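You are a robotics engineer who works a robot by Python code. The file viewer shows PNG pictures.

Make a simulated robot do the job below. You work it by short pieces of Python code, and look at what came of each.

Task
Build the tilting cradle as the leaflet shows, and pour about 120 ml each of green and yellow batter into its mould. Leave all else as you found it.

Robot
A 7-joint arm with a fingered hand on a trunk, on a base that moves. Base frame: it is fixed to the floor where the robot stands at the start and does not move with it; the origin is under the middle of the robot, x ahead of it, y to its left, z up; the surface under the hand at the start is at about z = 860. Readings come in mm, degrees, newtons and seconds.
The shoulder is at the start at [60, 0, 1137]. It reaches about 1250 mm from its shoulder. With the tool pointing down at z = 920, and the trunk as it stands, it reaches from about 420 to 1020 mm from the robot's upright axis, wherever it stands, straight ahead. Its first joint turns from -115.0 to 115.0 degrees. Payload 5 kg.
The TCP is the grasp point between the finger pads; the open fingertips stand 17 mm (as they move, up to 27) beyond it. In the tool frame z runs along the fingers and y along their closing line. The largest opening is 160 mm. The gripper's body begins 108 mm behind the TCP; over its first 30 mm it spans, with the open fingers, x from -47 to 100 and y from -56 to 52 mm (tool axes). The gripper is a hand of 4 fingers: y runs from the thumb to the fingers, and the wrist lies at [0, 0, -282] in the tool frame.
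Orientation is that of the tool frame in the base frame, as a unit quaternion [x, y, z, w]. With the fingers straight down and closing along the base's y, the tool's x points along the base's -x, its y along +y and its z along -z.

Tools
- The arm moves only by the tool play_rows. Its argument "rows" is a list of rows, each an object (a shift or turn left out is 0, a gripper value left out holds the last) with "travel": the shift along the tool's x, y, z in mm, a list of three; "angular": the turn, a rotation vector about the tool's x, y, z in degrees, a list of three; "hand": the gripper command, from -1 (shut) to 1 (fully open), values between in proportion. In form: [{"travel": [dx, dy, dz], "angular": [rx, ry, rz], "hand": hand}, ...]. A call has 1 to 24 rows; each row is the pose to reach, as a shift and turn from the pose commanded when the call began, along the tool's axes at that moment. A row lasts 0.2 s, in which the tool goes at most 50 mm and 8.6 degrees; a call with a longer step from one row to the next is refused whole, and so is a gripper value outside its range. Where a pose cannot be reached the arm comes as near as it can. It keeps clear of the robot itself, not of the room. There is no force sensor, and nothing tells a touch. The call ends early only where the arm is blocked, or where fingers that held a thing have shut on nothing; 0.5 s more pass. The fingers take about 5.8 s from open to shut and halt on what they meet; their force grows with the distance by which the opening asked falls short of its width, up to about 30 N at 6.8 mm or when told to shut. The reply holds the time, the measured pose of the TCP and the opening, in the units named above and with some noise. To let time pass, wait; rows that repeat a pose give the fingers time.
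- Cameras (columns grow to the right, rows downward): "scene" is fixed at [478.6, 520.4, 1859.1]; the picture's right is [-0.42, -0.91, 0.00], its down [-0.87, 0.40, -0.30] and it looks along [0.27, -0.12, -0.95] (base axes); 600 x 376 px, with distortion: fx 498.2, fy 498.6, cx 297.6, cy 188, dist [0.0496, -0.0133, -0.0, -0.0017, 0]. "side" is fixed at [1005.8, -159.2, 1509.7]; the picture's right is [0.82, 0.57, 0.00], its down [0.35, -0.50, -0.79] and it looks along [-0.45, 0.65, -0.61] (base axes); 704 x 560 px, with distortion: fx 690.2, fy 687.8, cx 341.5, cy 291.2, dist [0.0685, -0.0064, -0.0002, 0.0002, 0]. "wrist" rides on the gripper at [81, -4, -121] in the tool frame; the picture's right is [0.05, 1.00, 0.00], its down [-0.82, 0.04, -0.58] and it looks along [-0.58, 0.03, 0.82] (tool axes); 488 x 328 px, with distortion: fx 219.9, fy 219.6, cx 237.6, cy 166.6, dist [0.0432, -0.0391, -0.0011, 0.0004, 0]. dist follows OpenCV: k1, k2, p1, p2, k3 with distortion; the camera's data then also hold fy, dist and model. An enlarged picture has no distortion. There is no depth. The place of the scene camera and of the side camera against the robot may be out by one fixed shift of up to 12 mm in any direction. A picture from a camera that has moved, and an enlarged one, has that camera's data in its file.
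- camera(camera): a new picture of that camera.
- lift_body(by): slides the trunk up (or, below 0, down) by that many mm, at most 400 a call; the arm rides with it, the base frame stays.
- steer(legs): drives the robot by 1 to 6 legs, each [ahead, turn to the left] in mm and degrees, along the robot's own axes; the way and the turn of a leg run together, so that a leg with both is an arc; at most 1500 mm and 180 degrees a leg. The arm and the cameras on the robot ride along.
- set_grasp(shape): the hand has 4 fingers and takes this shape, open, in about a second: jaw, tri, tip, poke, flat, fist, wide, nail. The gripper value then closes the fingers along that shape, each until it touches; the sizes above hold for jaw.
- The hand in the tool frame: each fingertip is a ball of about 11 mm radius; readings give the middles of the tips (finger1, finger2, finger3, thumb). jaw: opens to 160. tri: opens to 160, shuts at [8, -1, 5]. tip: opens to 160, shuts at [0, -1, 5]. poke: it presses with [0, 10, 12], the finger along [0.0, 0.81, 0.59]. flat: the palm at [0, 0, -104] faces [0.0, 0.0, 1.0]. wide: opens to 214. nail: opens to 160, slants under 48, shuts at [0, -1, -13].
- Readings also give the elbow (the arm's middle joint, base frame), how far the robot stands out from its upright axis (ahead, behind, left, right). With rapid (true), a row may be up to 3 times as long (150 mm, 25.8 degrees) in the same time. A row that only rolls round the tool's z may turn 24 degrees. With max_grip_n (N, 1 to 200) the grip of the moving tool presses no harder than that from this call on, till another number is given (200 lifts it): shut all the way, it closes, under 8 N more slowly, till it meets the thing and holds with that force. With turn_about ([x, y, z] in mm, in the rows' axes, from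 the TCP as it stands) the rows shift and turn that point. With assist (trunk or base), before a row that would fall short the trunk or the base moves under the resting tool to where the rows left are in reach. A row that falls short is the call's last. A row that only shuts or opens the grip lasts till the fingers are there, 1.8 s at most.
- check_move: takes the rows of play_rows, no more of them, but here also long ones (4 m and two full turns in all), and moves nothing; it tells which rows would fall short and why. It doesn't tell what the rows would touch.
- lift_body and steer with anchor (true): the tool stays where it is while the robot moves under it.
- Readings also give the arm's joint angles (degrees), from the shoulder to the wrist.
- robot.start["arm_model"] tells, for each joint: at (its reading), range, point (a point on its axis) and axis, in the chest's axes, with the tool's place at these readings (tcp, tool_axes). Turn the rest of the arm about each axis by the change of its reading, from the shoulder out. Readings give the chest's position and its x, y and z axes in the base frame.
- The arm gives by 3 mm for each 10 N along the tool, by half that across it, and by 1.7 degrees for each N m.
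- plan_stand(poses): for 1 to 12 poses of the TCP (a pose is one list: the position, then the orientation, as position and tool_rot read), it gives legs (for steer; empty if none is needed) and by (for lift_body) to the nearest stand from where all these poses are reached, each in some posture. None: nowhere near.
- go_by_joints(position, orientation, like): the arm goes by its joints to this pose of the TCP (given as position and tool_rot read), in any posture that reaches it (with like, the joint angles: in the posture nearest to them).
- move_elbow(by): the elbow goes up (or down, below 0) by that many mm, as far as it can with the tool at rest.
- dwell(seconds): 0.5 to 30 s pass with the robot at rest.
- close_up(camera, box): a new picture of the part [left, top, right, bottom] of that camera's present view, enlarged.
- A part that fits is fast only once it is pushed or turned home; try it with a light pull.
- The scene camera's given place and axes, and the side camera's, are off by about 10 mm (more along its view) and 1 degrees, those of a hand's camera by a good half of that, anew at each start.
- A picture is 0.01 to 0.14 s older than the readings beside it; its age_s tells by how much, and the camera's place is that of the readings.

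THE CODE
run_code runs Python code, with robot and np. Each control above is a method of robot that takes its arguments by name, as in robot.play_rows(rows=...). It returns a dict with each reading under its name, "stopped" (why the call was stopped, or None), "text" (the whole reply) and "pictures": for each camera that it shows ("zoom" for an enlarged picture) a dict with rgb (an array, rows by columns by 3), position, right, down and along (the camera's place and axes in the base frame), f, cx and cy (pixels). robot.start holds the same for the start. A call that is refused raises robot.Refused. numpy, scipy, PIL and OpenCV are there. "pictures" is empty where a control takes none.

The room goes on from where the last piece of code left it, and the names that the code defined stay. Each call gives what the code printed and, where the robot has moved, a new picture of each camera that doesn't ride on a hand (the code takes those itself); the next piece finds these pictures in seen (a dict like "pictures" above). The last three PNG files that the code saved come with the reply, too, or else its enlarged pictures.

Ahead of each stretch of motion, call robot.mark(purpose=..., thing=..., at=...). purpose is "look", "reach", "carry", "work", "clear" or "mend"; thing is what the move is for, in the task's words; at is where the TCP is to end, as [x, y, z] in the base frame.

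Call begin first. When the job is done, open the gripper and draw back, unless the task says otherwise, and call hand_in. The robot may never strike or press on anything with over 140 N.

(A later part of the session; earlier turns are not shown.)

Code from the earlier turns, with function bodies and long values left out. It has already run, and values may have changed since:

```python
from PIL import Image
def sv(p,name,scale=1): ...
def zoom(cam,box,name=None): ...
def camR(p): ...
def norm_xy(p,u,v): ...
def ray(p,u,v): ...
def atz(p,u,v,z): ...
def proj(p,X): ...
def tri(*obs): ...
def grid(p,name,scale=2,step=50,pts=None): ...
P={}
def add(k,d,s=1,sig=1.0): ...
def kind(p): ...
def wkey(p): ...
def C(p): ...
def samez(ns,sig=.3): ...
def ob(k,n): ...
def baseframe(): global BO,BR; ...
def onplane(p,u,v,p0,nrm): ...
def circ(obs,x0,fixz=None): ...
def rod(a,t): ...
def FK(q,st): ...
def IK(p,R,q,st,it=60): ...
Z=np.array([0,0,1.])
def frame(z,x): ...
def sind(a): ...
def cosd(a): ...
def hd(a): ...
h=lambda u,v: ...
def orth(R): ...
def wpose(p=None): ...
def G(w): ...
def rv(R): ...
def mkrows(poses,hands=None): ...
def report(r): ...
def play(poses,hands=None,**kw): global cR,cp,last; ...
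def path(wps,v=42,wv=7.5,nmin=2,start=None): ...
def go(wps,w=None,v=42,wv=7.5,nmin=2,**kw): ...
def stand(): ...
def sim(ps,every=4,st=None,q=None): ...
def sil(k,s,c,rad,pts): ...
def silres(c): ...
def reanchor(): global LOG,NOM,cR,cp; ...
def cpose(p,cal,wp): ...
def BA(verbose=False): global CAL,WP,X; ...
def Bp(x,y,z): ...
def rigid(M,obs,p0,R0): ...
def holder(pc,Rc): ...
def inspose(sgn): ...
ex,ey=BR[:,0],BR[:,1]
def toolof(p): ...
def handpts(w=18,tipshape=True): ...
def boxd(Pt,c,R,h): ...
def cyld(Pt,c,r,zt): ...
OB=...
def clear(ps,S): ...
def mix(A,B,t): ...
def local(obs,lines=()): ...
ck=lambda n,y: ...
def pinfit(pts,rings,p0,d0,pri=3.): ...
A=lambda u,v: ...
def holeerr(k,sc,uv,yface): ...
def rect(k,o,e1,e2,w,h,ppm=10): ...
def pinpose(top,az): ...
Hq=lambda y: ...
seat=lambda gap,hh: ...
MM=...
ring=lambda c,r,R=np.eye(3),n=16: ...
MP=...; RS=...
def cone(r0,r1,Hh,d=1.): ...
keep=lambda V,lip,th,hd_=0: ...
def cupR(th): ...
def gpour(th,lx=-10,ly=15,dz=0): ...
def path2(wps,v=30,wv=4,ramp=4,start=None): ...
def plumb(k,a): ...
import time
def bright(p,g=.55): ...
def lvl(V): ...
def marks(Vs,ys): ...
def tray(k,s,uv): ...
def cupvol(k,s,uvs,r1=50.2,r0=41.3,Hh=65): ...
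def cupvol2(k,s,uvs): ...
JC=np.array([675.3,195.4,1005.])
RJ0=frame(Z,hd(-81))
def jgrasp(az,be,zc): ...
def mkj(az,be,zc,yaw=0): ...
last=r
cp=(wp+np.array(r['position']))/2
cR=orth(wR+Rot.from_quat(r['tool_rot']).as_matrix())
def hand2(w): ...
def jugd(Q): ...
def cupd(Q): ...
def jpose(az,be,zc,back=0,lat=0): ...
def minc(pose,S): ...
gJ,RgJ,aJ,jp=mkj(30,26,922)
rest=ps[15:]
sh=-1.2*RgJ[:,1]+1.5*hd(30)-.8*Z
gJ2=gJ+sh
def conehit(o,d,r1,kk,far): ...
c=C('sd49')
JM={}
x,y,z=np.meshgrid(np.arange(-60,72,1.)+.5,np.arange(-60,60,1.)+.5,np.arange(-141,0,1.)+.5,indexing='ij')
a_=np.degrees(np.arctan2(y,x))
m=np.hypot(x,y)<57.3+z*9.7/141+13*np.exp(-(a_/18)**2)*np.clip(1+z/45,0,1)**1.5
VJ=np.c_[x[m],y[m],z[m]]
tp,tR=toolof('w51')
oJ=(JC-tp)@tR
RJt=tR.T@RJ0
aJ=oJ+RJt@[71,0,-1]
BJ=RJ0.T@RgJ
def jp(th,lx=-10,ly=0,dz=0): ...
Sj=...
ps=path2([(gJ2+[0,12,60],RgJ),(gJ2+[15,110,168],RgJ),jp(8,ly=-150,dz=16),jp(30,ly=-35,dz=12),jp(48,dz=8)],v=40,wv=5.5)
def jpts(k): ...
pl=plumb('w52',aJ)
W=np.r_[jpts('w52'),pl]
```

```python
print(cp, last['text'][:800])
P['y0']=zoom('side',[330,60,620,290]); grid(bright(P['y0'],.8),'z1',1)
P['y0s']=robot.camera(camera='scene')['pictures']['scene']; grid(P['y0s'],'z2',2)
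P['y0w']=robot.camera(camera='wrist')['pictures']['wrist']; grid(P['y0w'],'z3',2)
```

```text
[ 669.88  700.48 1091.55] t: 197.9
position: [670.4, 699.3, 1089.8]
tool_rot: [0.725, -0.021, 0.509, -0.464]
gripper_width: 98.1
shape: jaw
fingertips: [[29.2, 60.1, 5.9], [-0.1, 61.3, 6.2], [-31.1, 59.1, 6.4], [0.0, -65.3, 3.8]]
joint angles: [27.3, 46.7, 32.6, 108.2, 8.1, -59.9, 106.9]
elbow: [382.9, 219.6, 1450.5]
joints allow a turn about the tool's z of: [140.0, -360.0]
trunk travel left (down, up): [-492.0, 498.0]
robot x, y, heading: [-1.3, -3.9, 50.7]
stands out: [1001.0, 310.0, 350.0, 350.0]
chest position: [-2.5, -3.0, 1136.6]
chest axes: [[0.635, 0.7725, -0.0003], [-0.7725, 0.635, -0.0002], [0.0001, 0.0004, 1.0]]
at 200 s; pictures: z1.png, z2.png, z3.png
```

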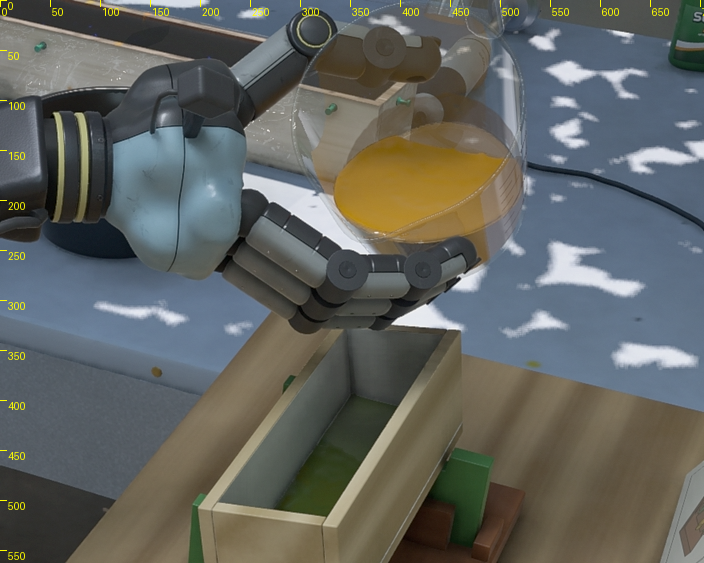

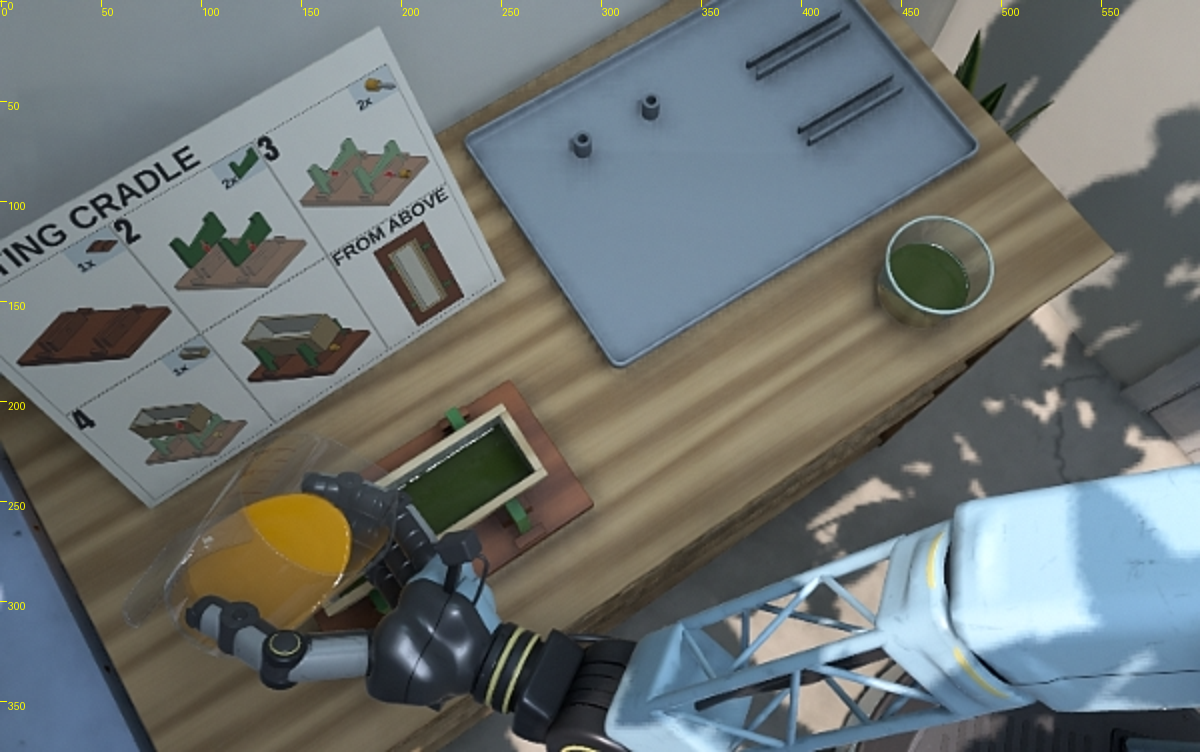

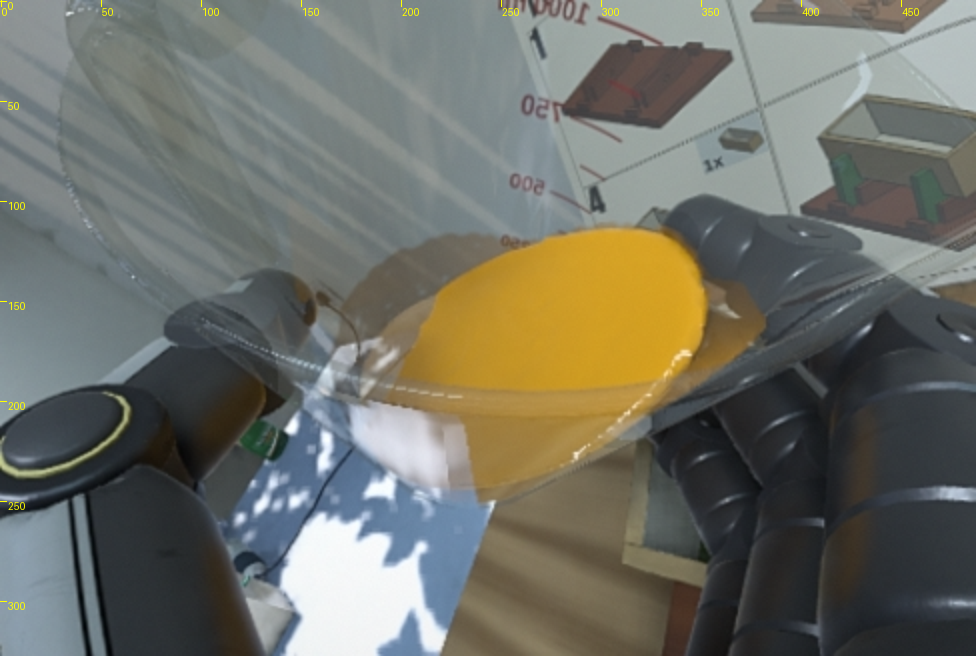

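```python
robot.mark(purpose='work',thing='yellow batter into the mould',at=[float(x) for x in jp(65,dz=6)[0]])
ths=[48.6,49.7,51.1,52.6,54.1,55.5,56.8,57.9,58.8,59.6,60.3,60.9,61.4,61.8,62]
play([jp(t,dz=float(np.interp(t,[48,58],[8,6]))) for t in ths])
def snap(k):
    P[k]=zoom('side',[400,90,590,290]); grid(bright(P[k],.8),'z1',2)
    P[k+'s']=zoom('scene',[60,190,290,335]); grid(P[k+'s'],'z2',2)
    P[k+'w']=robot.camera(camera='wrist')['pictures']['wrist']; grid(P[k+'w'],'z3',2)
snap('y1')
```

```text
t 203.9 stop None cmd [ 670.18  698.21 1090.52] read-cmd [ 2.12 -0.31 -1.52] [-0.19  0.07 -0.04] cam-cmd [ 1.86 -0.17 -1.3 ] [-0.5   0.02 -0.18]
  w 97.4 tips [[29.2, 60.1, 5.9], [-0.1, 61.3, 6.2], [-31.1, 59.1, 6.4], [0.0, -65.3, 3.8]] q [29.5, 51.8, 35.9, 107.7, 2.6, -69.7, 116.9] chest z 1136.6
at 205 s; pictures: scene, side, z1.png, z2.png, z3.png
```

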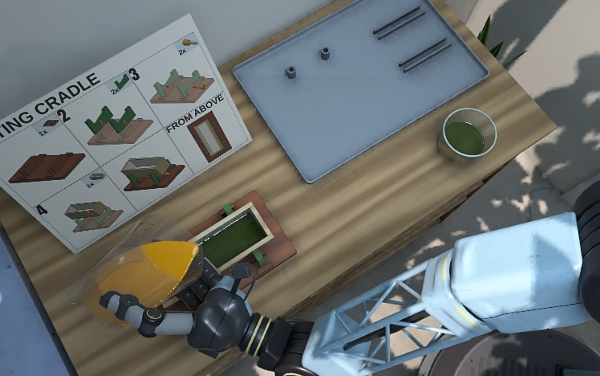

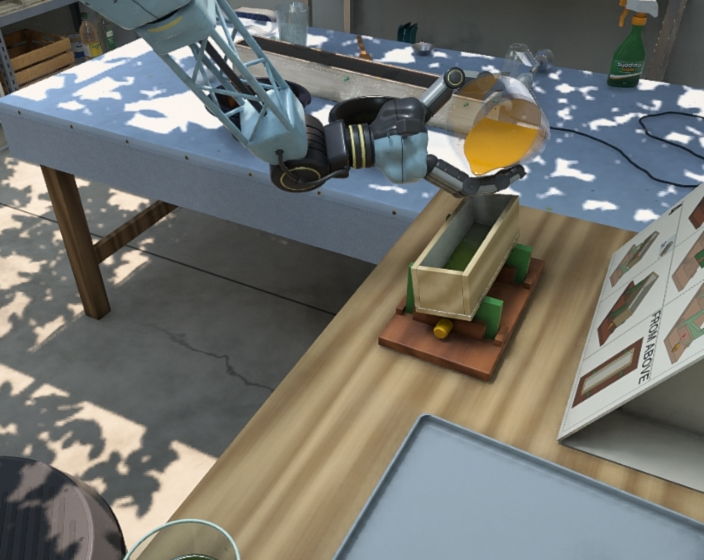

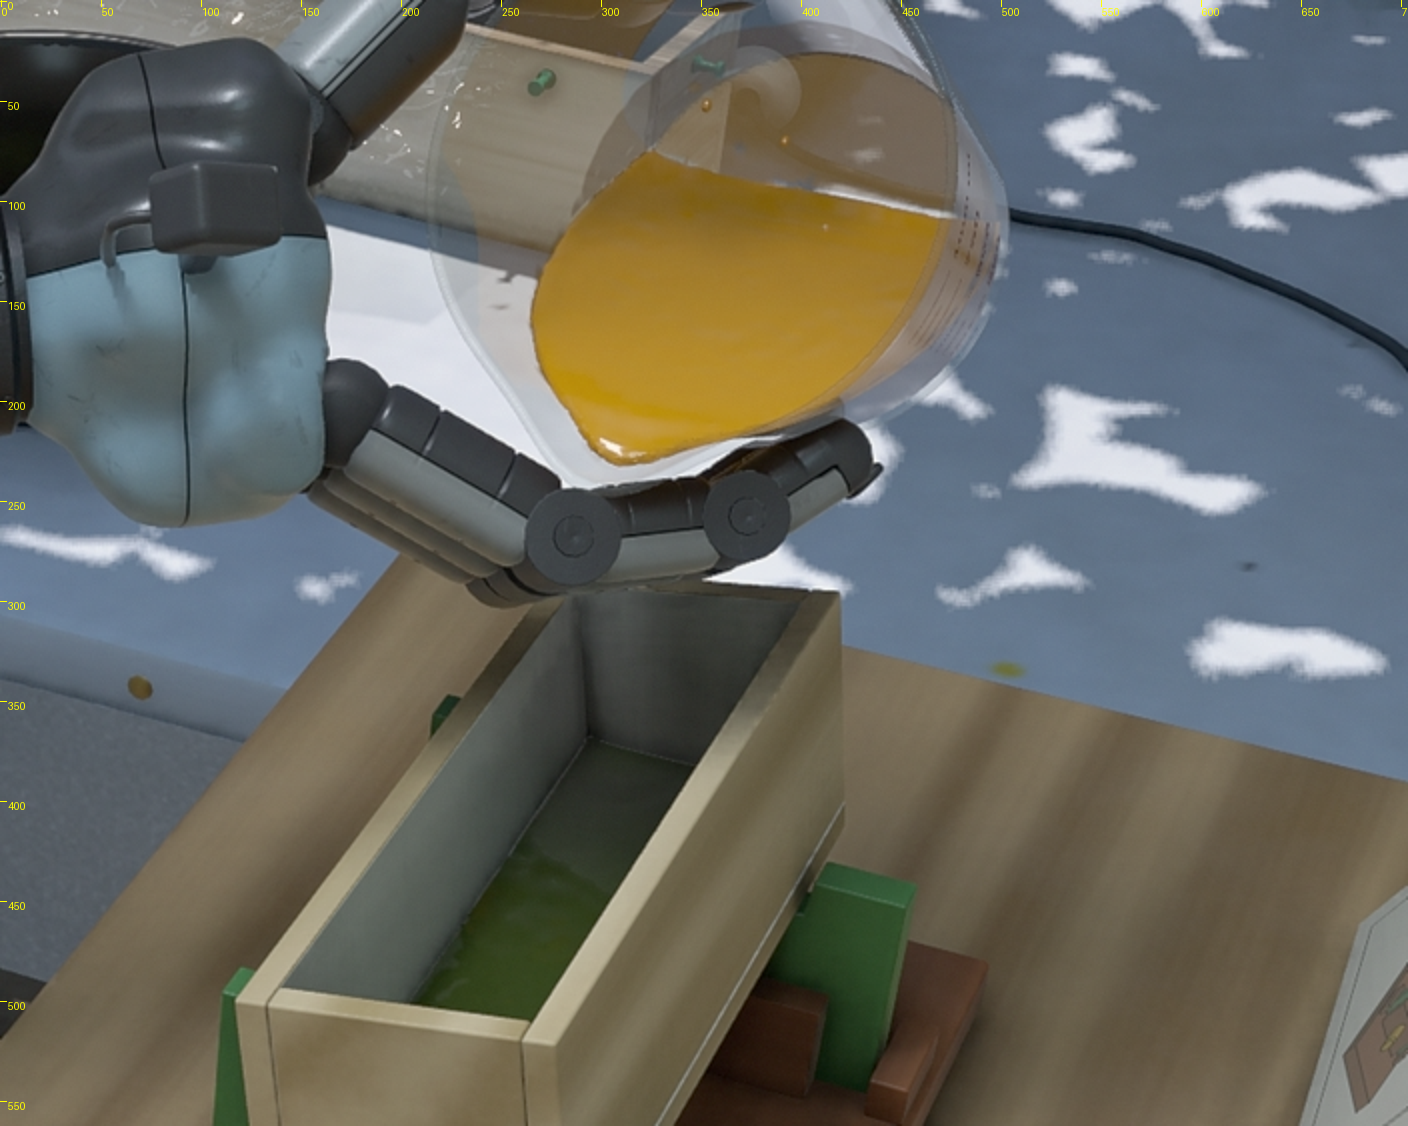

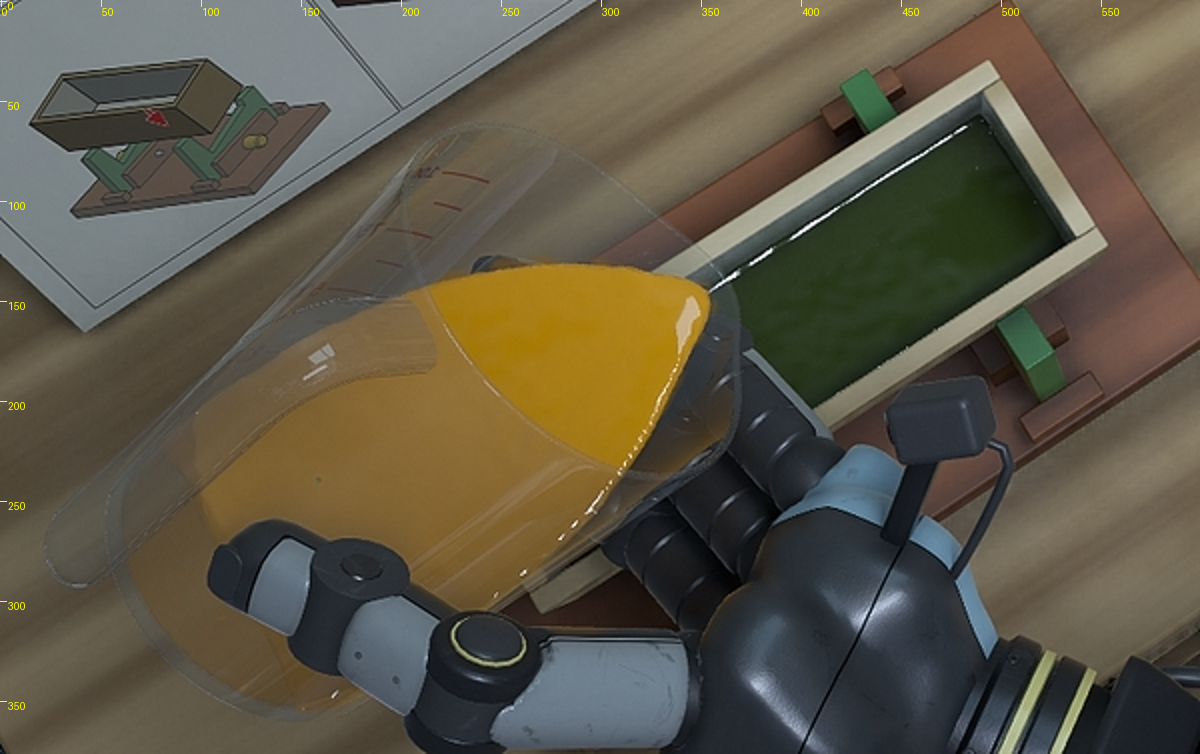

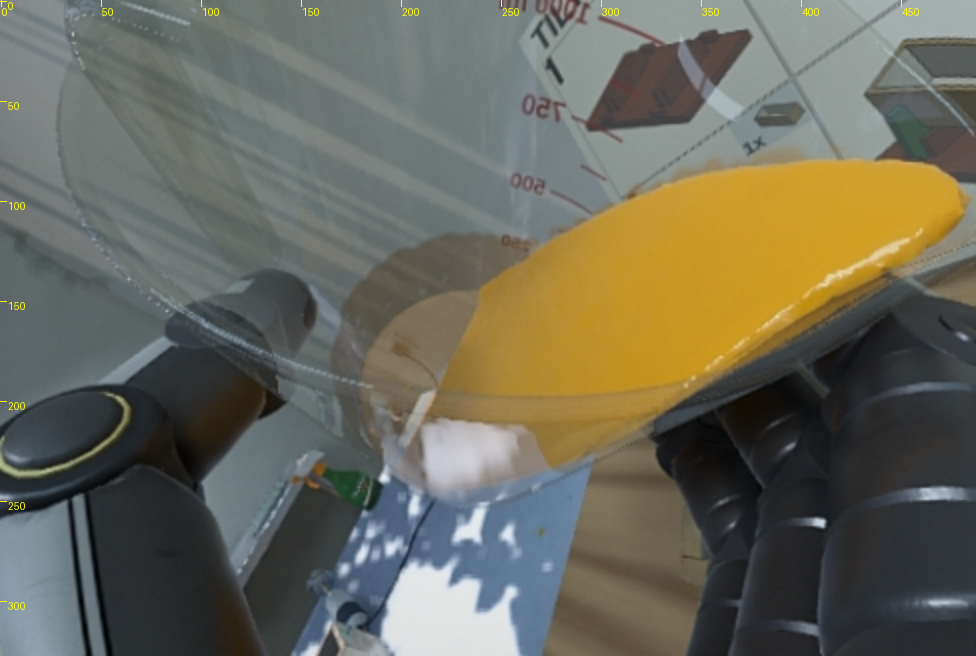

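```python
time.sleep(1.5)
P['y2']=zoom('side',[440,110,560,206]); 
P['y2s']=zoom('scene',[130,205,230,268]); 
P['y2w']=robot.camera(camera='wrist')['pictures']['wrist']
t,R=toolof('y2w'); lip=t+R@aJ; print(lip,[(lip-Bp(0,0,0))@e for e in (ex,ey)])
grid(bright(P['y2'],.8),'z1',2,pts=proj(C('y2'),np.array([lip,lip-[0,0,10],lip-[0,0,20]])))
grid(P['y2s'],'z2',2,pts=proj(C('y2s'),np.array([lip])))
```

```text
[ 689.62  593.31 1067.61] [np.float64(-8.54342285878935), np.float64(-0.6181424364106093)]
at 206 s; pictures: z1.png, z2.png
```

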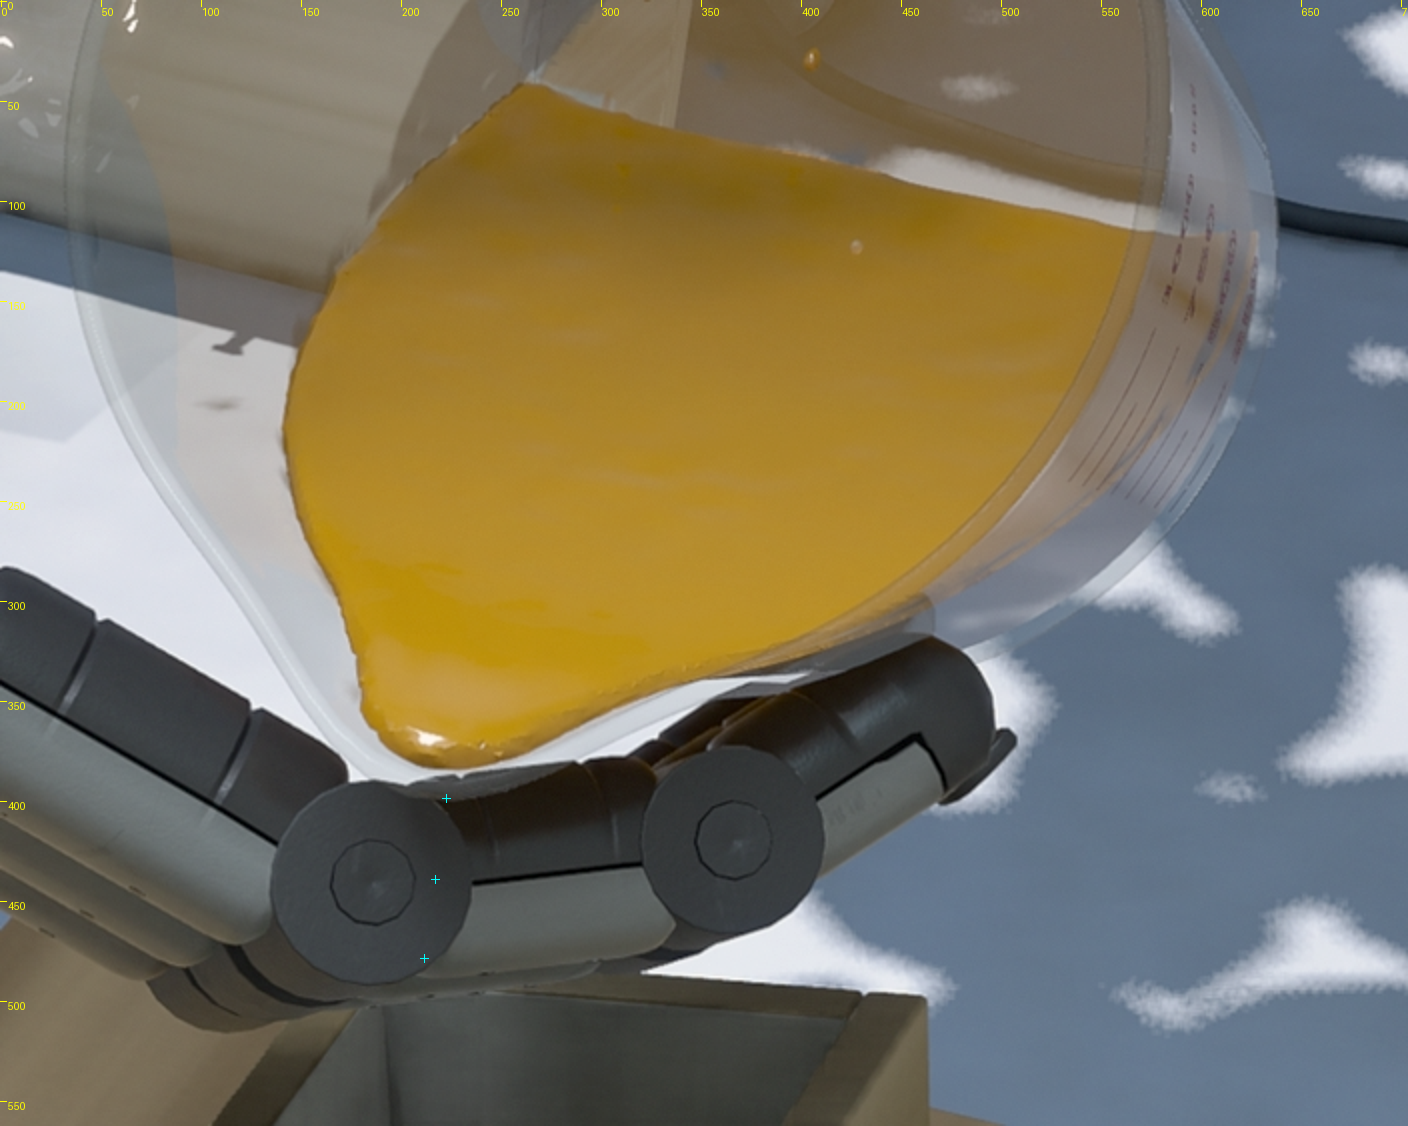

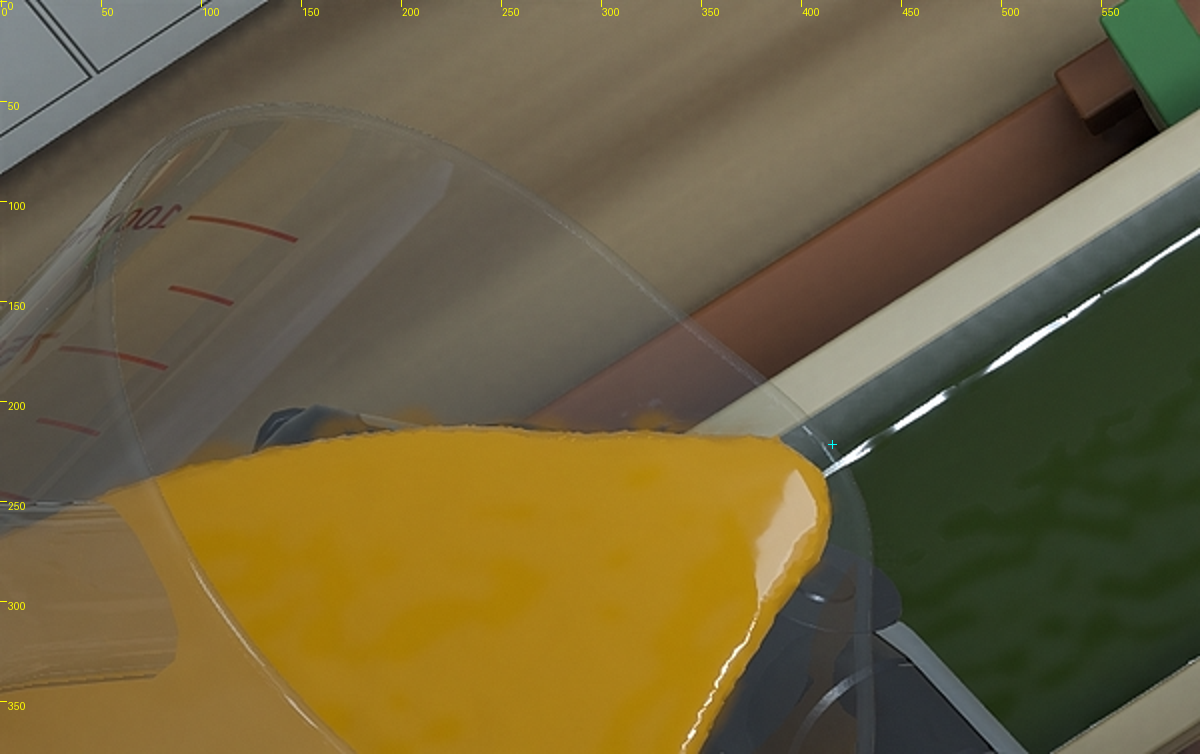

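```python
t,R=toolof('y2w');print('aJ',aJ,'\nBJ',BJ)
cr=lambda X:np.r_[((X-Bp(0,0,0))@BR)[:2],X[2]]
for nm,uv in dict(pip=(372,882),dip=(733,839),tip=(940,715)).items():
    o,d=ray(C('y2'),*h(*uv))
    for xx in (40,43,46):
        ot=(o-t)@R;dt=d@R;X=ot+dt*(xx-ot[0])/dt[0]
        print(nm,X.round(1),cr(t+R@X).round(1),proj(C('y2s'),np.array([t+R@X]))*2)
for uv,uv2 in (((430,793),(850,500)),((420,790),(862,520)),((440,765),(825,495))):
    X,e=tri((C('y2'),*h(*uv)),(C('y2s'),*h(*uv2)));print(cr(X),e,(X-t)@R)
P['y3s']=zoom('scene',[175,230,235,268]); grid(bright(P['y3s'],.55),'z2',2)
P['y3']=zoom('side',[455,155,515,203]); grid(bright(P['y3'],.65),'z1',2)
```

```text
aJ [ 65.2   66.36 -55.56] 
BJ [[-0.16  0.93 -0.32]
 [ 0.41  0.36  0.84]
 [ 0.9   0.   -0.44]]
pip [ 40.   72.8 -58.8] [ -19.3   12.8 1047.8] [[813.24 592.91]]
pip [ 43.   73.  -59.5] [ -18.6   10.2 1049.3] [[825.12 575.92]]
pip [ 46.   73.2 -60.2] [ -17.8    7.6 1050.8] [[837.02 558.89]]
dip [ 40.   72.5 -17.6] [  15.3   35.1 1051.1] [[538.26 468.5 ]]
dip [ 43.   72.7 -18.4] [  15.9   32.4 1052.6] [[550.74 451.84]]
dip [ 46.   72.9 -19.2] [  16.5   29.7 1054. ] [[563.25 435.14]]
tip [40.  61.2  7.2] [  32.1   53.4 1062.1] [[338.03 423.88]]
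tip [43.  61.4  6.3] [  32.7   50.7 1063.6] [[351.13 407.12]]
tip [46.  61.7  5.4] [  33.2   47.9 1065. ] [[364.25 390.34]]
[ -13.45    2.22 1065.15] [2.3, 2.3] [ 59.78  65.37 -58.33]
[ -15.63    2.65 1064.58] [3.2, 3.2] [ 58.25  64.87 -59.99]
[ -12.53    4.19 1068.06] [1.6, 1.6] [ 60.39  62.43 -56.3 ]
at 206 s; pictures: z2.png, z1.png
```

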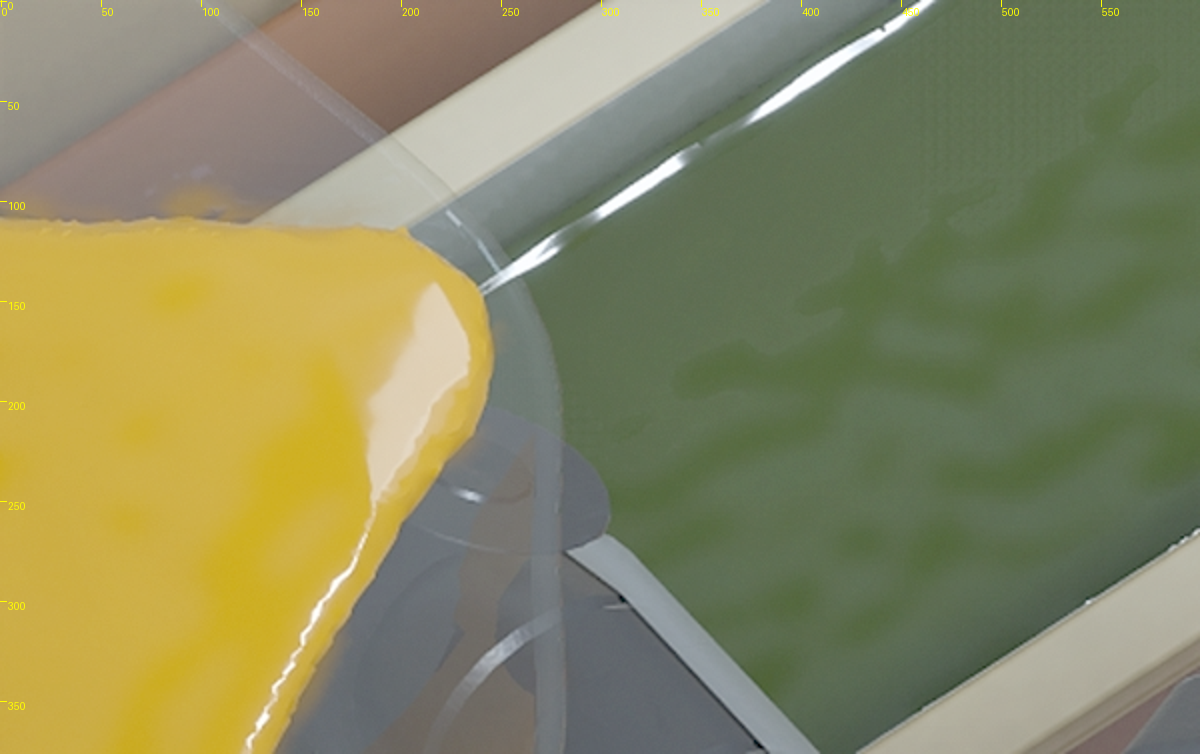

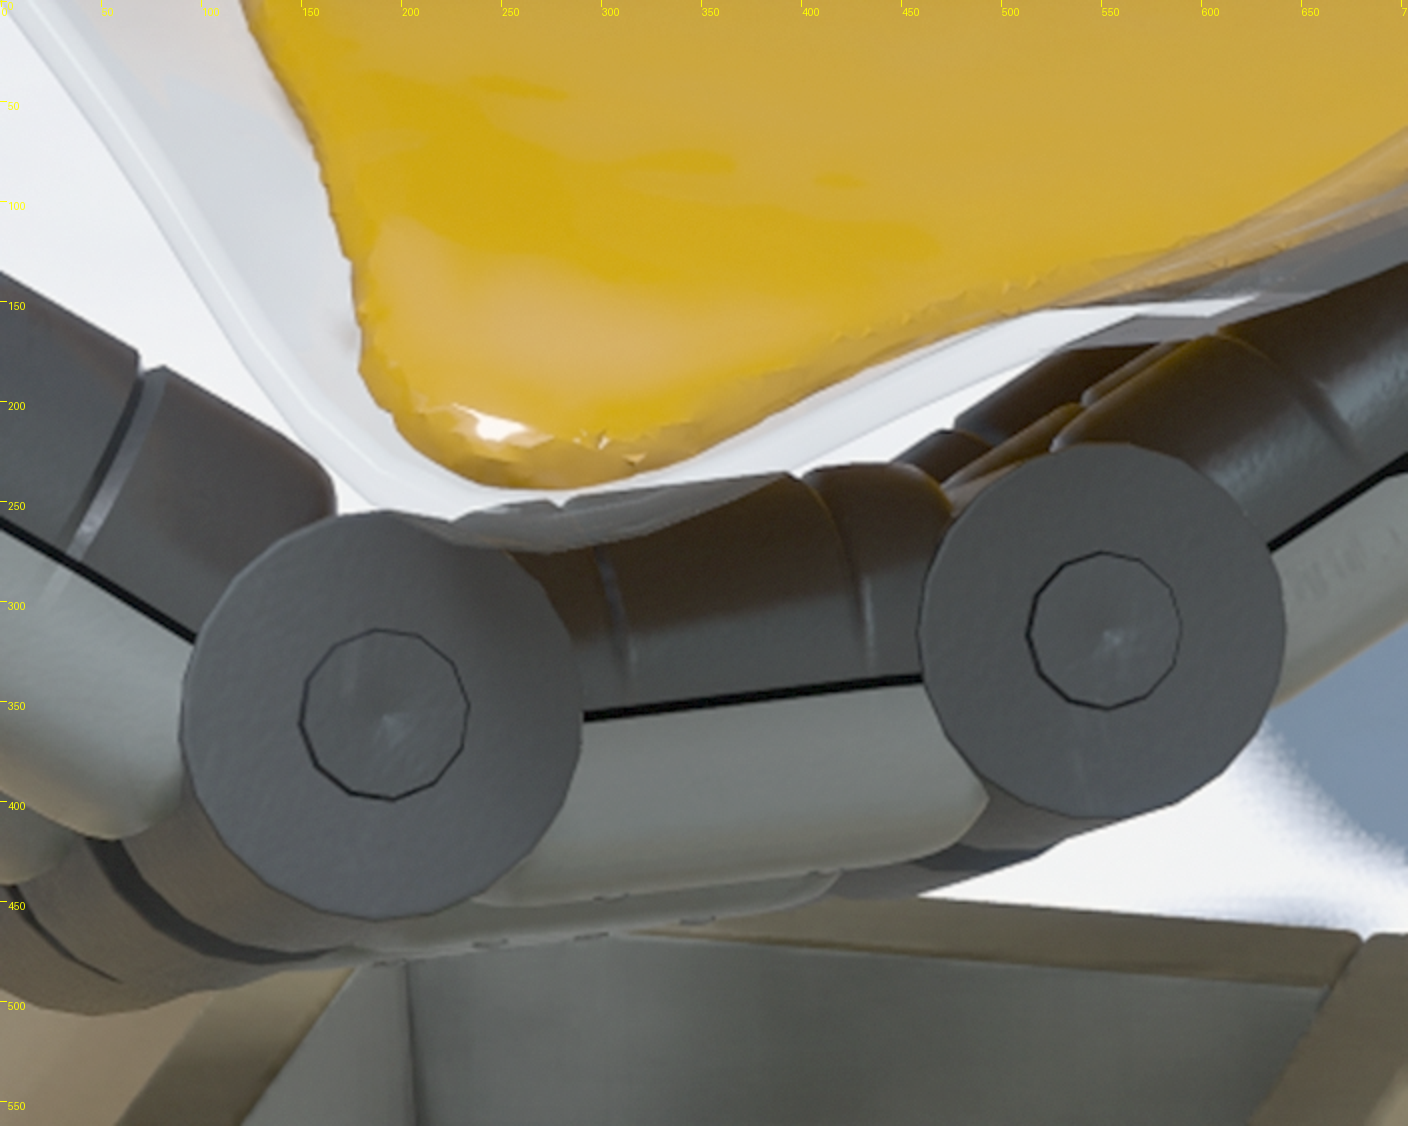

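```python
print(list(P.keys())[-70:])
print(JM, oJ, RJt, MP, RS, MM if np.size(MM)<60 else np.shape(MM))
```

```text
['sc28', 'sc29', 'w30', 'sd31', 'w31', 'sc31', 'sd32', 'sc_gl', 'sd_gl2', 'w33', 'sc33', 'sd33', 'sdE', 'w33a', 'w34', 'sc34', 'w35', 'sc35', 'w36', 'sd36', 'w37', 'sd37', 'w38', 'sd38', 'sc38', 'w39', 'w40', 'sd40', 'w41', 'w41b', 'sd41', 'sc42', 'sd42', 'w42', 'w43', 'sd43', 'w43b', 'w44', 'w45', 'sd45', 'sc45', 'w46', 'sd46', 'sc46', 'sc47', 'sc47b', 'sd47', 'sc48', 'sd48', 'w49', 'sd49', 'w50', 'w50a', 'w51', 'sd51', 'sc51', 'w52', 'sd52', 'sc52', 'y0', 'y0s', 'y0w', 'y1', 'y1s', 'y1w', 'y2', 'y2s', 'y2w', 'y3s', 'y3']
{1000: array([ 22.77,  54.26, -23.18]), 875: array([ 22.43,  53.41, -36.23]), 750: array([ 22.09,  52.54, -49.62]), 625: array([ 21.5 ,  51.58, -63.67]), 500: array([ 21.11,  50.71, -77.81])} [ 77.5    0.15 -33.05] [[-0.16  0.41  0.9 ]
 [ 0.93  0.36  0.  ]
 [-0.32  0.84 -0.44]] [686.09 593.44 988.58] [[ 0.98 -0.13 -0.17]
 [ 0.13  0.99 -0.02]
 [ 0.17  0.    0.98]] {'NR': (-37.6, -109.8, 0), 'NRb': (-37.6, -109.8, -68.4), 'NL': (-37.6, 109.8, 0), 'NLb': (-37.6, 109.8, -68.4), 'FR': (37.6, -109.8, 0), 'FRb': (37.6, -109.8, -68.4), 'FL': (37.6, 109.8, 0), 'FLb': (37.6, 109.8, -68.4), 'iNR': (-29.7, -101.7, 0), 'iNRb': (-29.7, -101.7, -60.3), 'iNL': (-29.7, 101.7, 0), 'iNLb': (-29.7, 101.7, -60.3), 'iFR': (29.7, -101.7, 0), 'iFRb': (29.7, -101.7, -60.3), 'iFL': (29.7, 101.7, 0), 'iFLb': (29.7, 101.7, -60.3)}
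at 206 s; pictures: none, as the robot has not moved
```

```python
ks=['sd40','sd41','sd42','sd43','sd45','sd46']
ims=[Image.fromarray(bright(P[k],.7)['rgb']).resize((600,478)) for k in ks]
M=Image.new('RGB',(1800,956))
for i,im in enumerate(ims): M.paste(im,((i%3)*600,(i//3)*478))
M.save('z1.png')
ks=['w40','w41','w41b','w42','w43','w44']
ims=[Image.fromarray(bright(P[k],.7)['rgb']).resize((600,403)) for k in ks]
M=Image.new('RGB',(1800,806))
for i,im in enumerate(ims): M.paste(im,((i%3)*600,(i//3)*403))
M.save('z2.png')
# knuckle and rim by triangulation
X,e=tri((C('y3'),*h(384,714)),(C('y3s'),*h(490,476)));print('knuckle',cr(X),e,(X-t)@R)
KN=X
# rim curves from the two views intersected with the rim plane
n=R@RJt[:,2];c0=t+R@oJ
sd=[(100,150),(180,275),(250,390),(320,470),(380,508),(460,543),(540,553),(620,540),(700,513),(780,478),(900,428),(1000,388)]
sc=[(330,90),(400,150),(460,200),(500,248),(530,295),(550,345),(561,400),(563,470),(562,550),(564,640),(567,730)]
for off in (0,-2,-4):
    print('off',off)
    for k,L in (('y3',sd),('y3s',sc)):
        Q=[]
        for uv in L:
            o,d=ray(C(k),*h(*uv));Y=o+d*((c0+off*n-o)@n)/(d@n);Q.append(((Y-c0)@R@RJt)[:2])
        print(k,np.round(Q,1).tolist())
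```

```text
knuckle [ -19.26   10.72 1048.69] [0.6, 0.6] [ 42.    73.03 -59.86]
off 0
y3 [[55.4, -28.9], [61.0, -22.7], [66.2, -17.2], [69.6, -12.2], [70.8, -8.4], [71.7, -3.6], [71.2, 0.9], [69.5, 5.0], [67.1, 8.9], [64.3, 12.7], [60.3, 18.3], [57.0, 23.0]]
y3s [[60.2, 15.0], [64.5, 8.8], [68.2, 3.6], [69.6, -1.2], [69.8, -5.8], [68.4, -10.6], [65.6, -15.6], [60.5, -21.7], [54.3, -28.5], [48.0, -36.1], [41.8, -43.5]]
off -2
y3 [[55.4, -29.4], [61.1, -23.2], [66.2, -17.7], [69.6, -12.7], [70.8, -8.9], [71.7, -4.1], [71.2, 0.4], [69.5, 4.5], [67.1, 8.4], [64.3, 12.2], [60.3, 17.9], [57.0, 22.6]]
y3s [[63.5, 16.2], [67.7, 9.9], [71.5, 4.7], [72.9, -0.1], [73.1, -4.8], [71.7, -9.5], [68.8, -14.5], [63.7, -20.7], [57.5, -27.6], [51.1, -35.2], [45.0, -42.7]]
off -4
y3 [[55.4, -29.9], [61.1, -23.7], [66.3, -18.2], [69.6, -13.2], [70.9, -9.4], [71.7, -4.5], [71.2, -0.1], [69.5, 4.1], [67.1, 8.0], [64.3, 11.8], [60.3, 17.4], [57.0, 22.2]]
y3s [[66.7, 17.3], [71.0, 11.1], [74.8, 5.8], [76.2, 1.0], [76.3, -3.7], [75.0, -8.5], [72.1, -13.5], [66.9, -19.7], [60.7, -26.6], [54.3, -34.2], [48.1, -41.8]]
at 206 s; pictures: z1.png, z2.png
```

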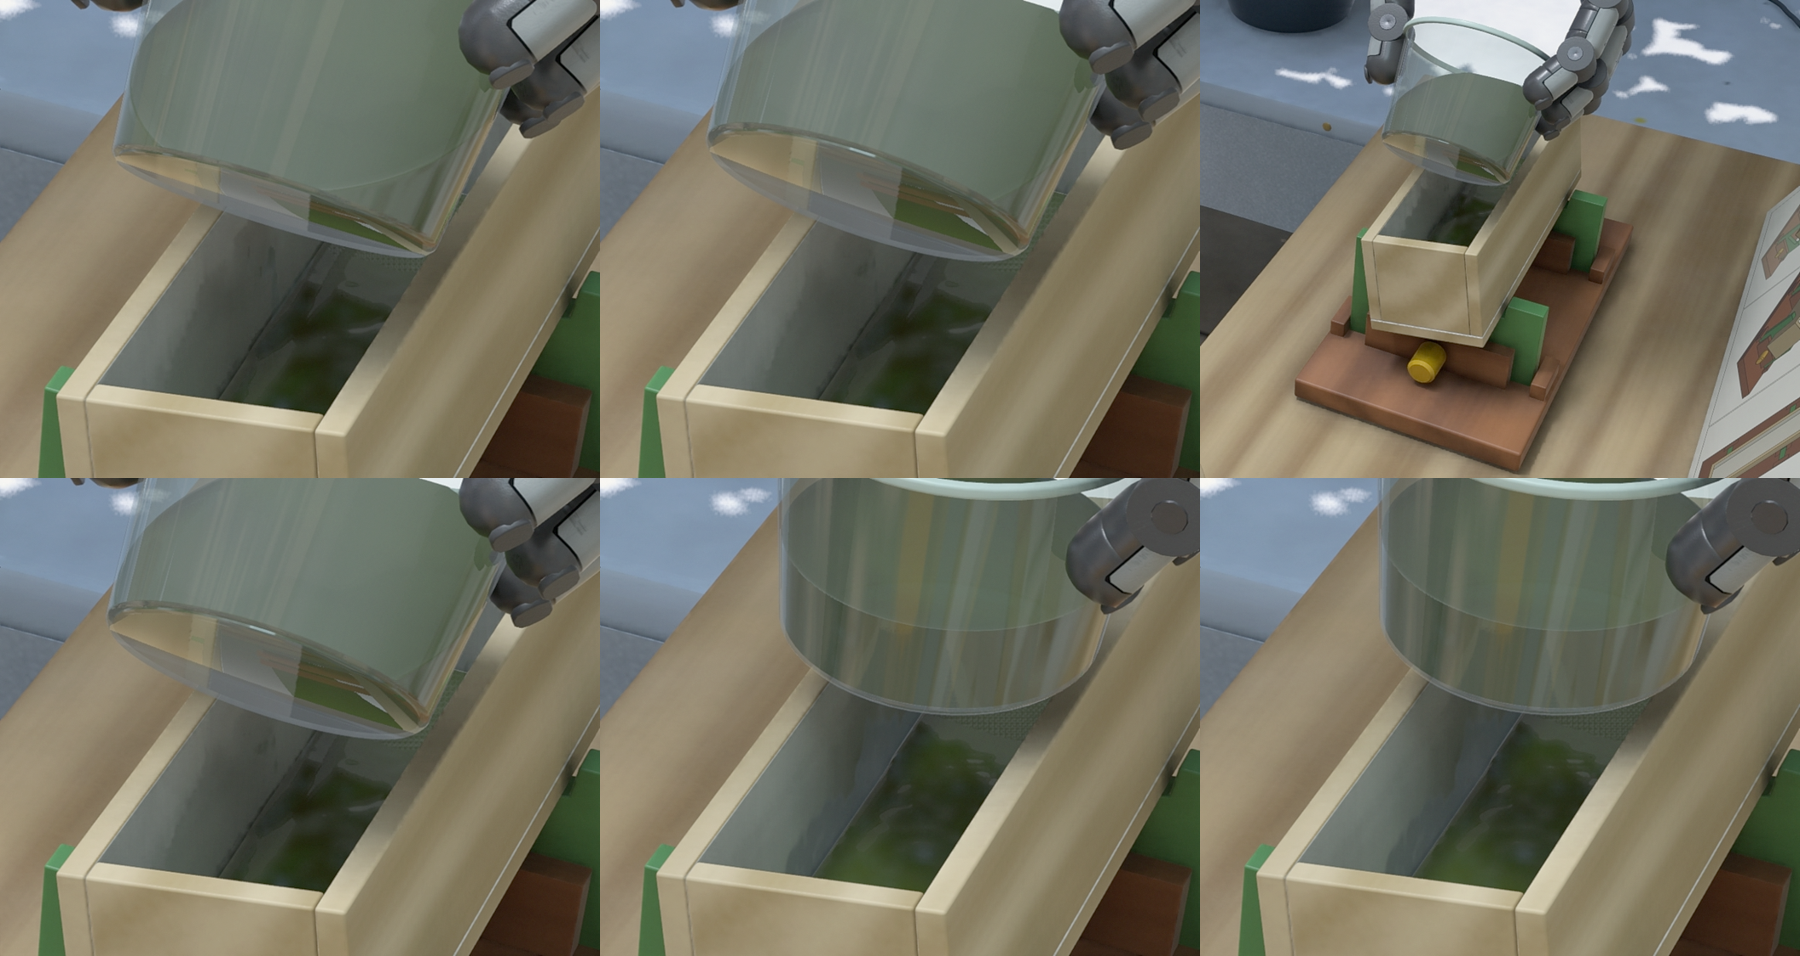

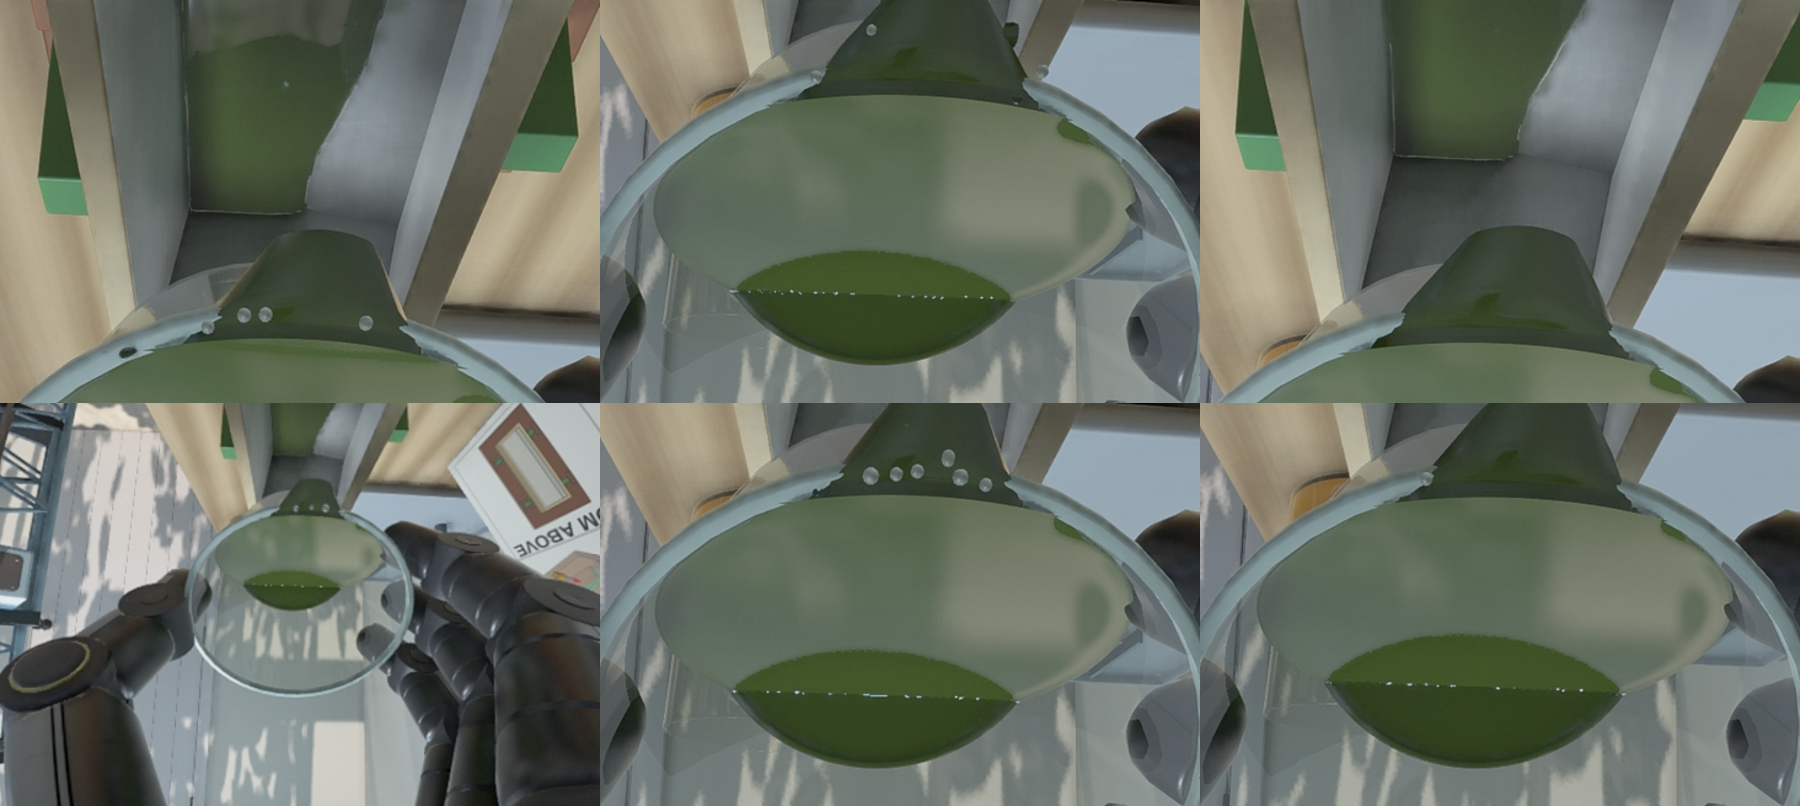

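```python
def ymask(p):
    a=p['rgb'].astype(float);return (a[...,0]-a[...,2])/(a[...,0]+a[...,2]+1)
def jvol(k,kw,zb=-141,show=False):
    t,R=toolof(kw);Rj=R@RJt;c0=t+R@oJ;m=ymask(P[k]);H=[];U=[]
    for y in (-28,-20,-12,-4,4,12,20):
        xs=np.arange(-35,46,.1);Q=np.c_[xs,0*xs+y,0*xs+zb]@Rj.T+c0;uv=proj(C(k),Q)
        from scipy.ndimage import map_coordinates
        v=map_coordinates(m,[uv[:,1],uv[:,0]],order=1)>.42
        i=len(v)-1
        while i>0 and v[max(0,i-15):i].any(): i-=1
        H.append((xs[i],Q[i,2]));U.append(uv[i])
    H=np.array(H);z=np.median(H[:,1]);V=((VJ@Rj[2]+c0[2])<z).sum()/1e3
    lipz=(c0+Rj@[70.3,-3.5,-1.2])[2]
    print('tilt %.2f'%np.degrees(np.arccos(Rj[2,2])),'x',H[:,0].round(1),'z',H[:,1].round(1),'head %.1f V %.0f'%(z-lipz,V))
    return V,np.array(U)
V,U=jvol('y2','y2w');V,U=jvol('y1','y1w');grid(P['y1'],'z1',2,pts=U);V,U=jvol('y0','y0w');grid(P['y0'],'z2',2,pts=U);print(VJ.min(0),VJ.max(0))
```

```text
tilt 61.66 x [-13.1 -12.9 -13.  -12.8 -12.2  45.9  45.9] z [1075.3 1075.1 1075.1 1074.9 1074.4 1023.2 1023.2] head 6.8 V 281
tilt 61.66 x [-13.3 -13.2 -13.  -13.3 -13.4  45.9  45.9] z [1075.5 1075.4 1075.2 1075.4 1075.4 1023.2 1023.2] head 7.2 V 286
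tilt 48.05 x [45.9 45.9 45.9 45.9 45.9 45.9 45.9] z [1021. 1021. 1021. 1021. 1021. 1021. 1021.] head -75.3 V 0
[ -56.5  -56.5 -140.5] [69.5 56.5 -0.5]
at 206 s; pictures: z1.png, z2.png
```

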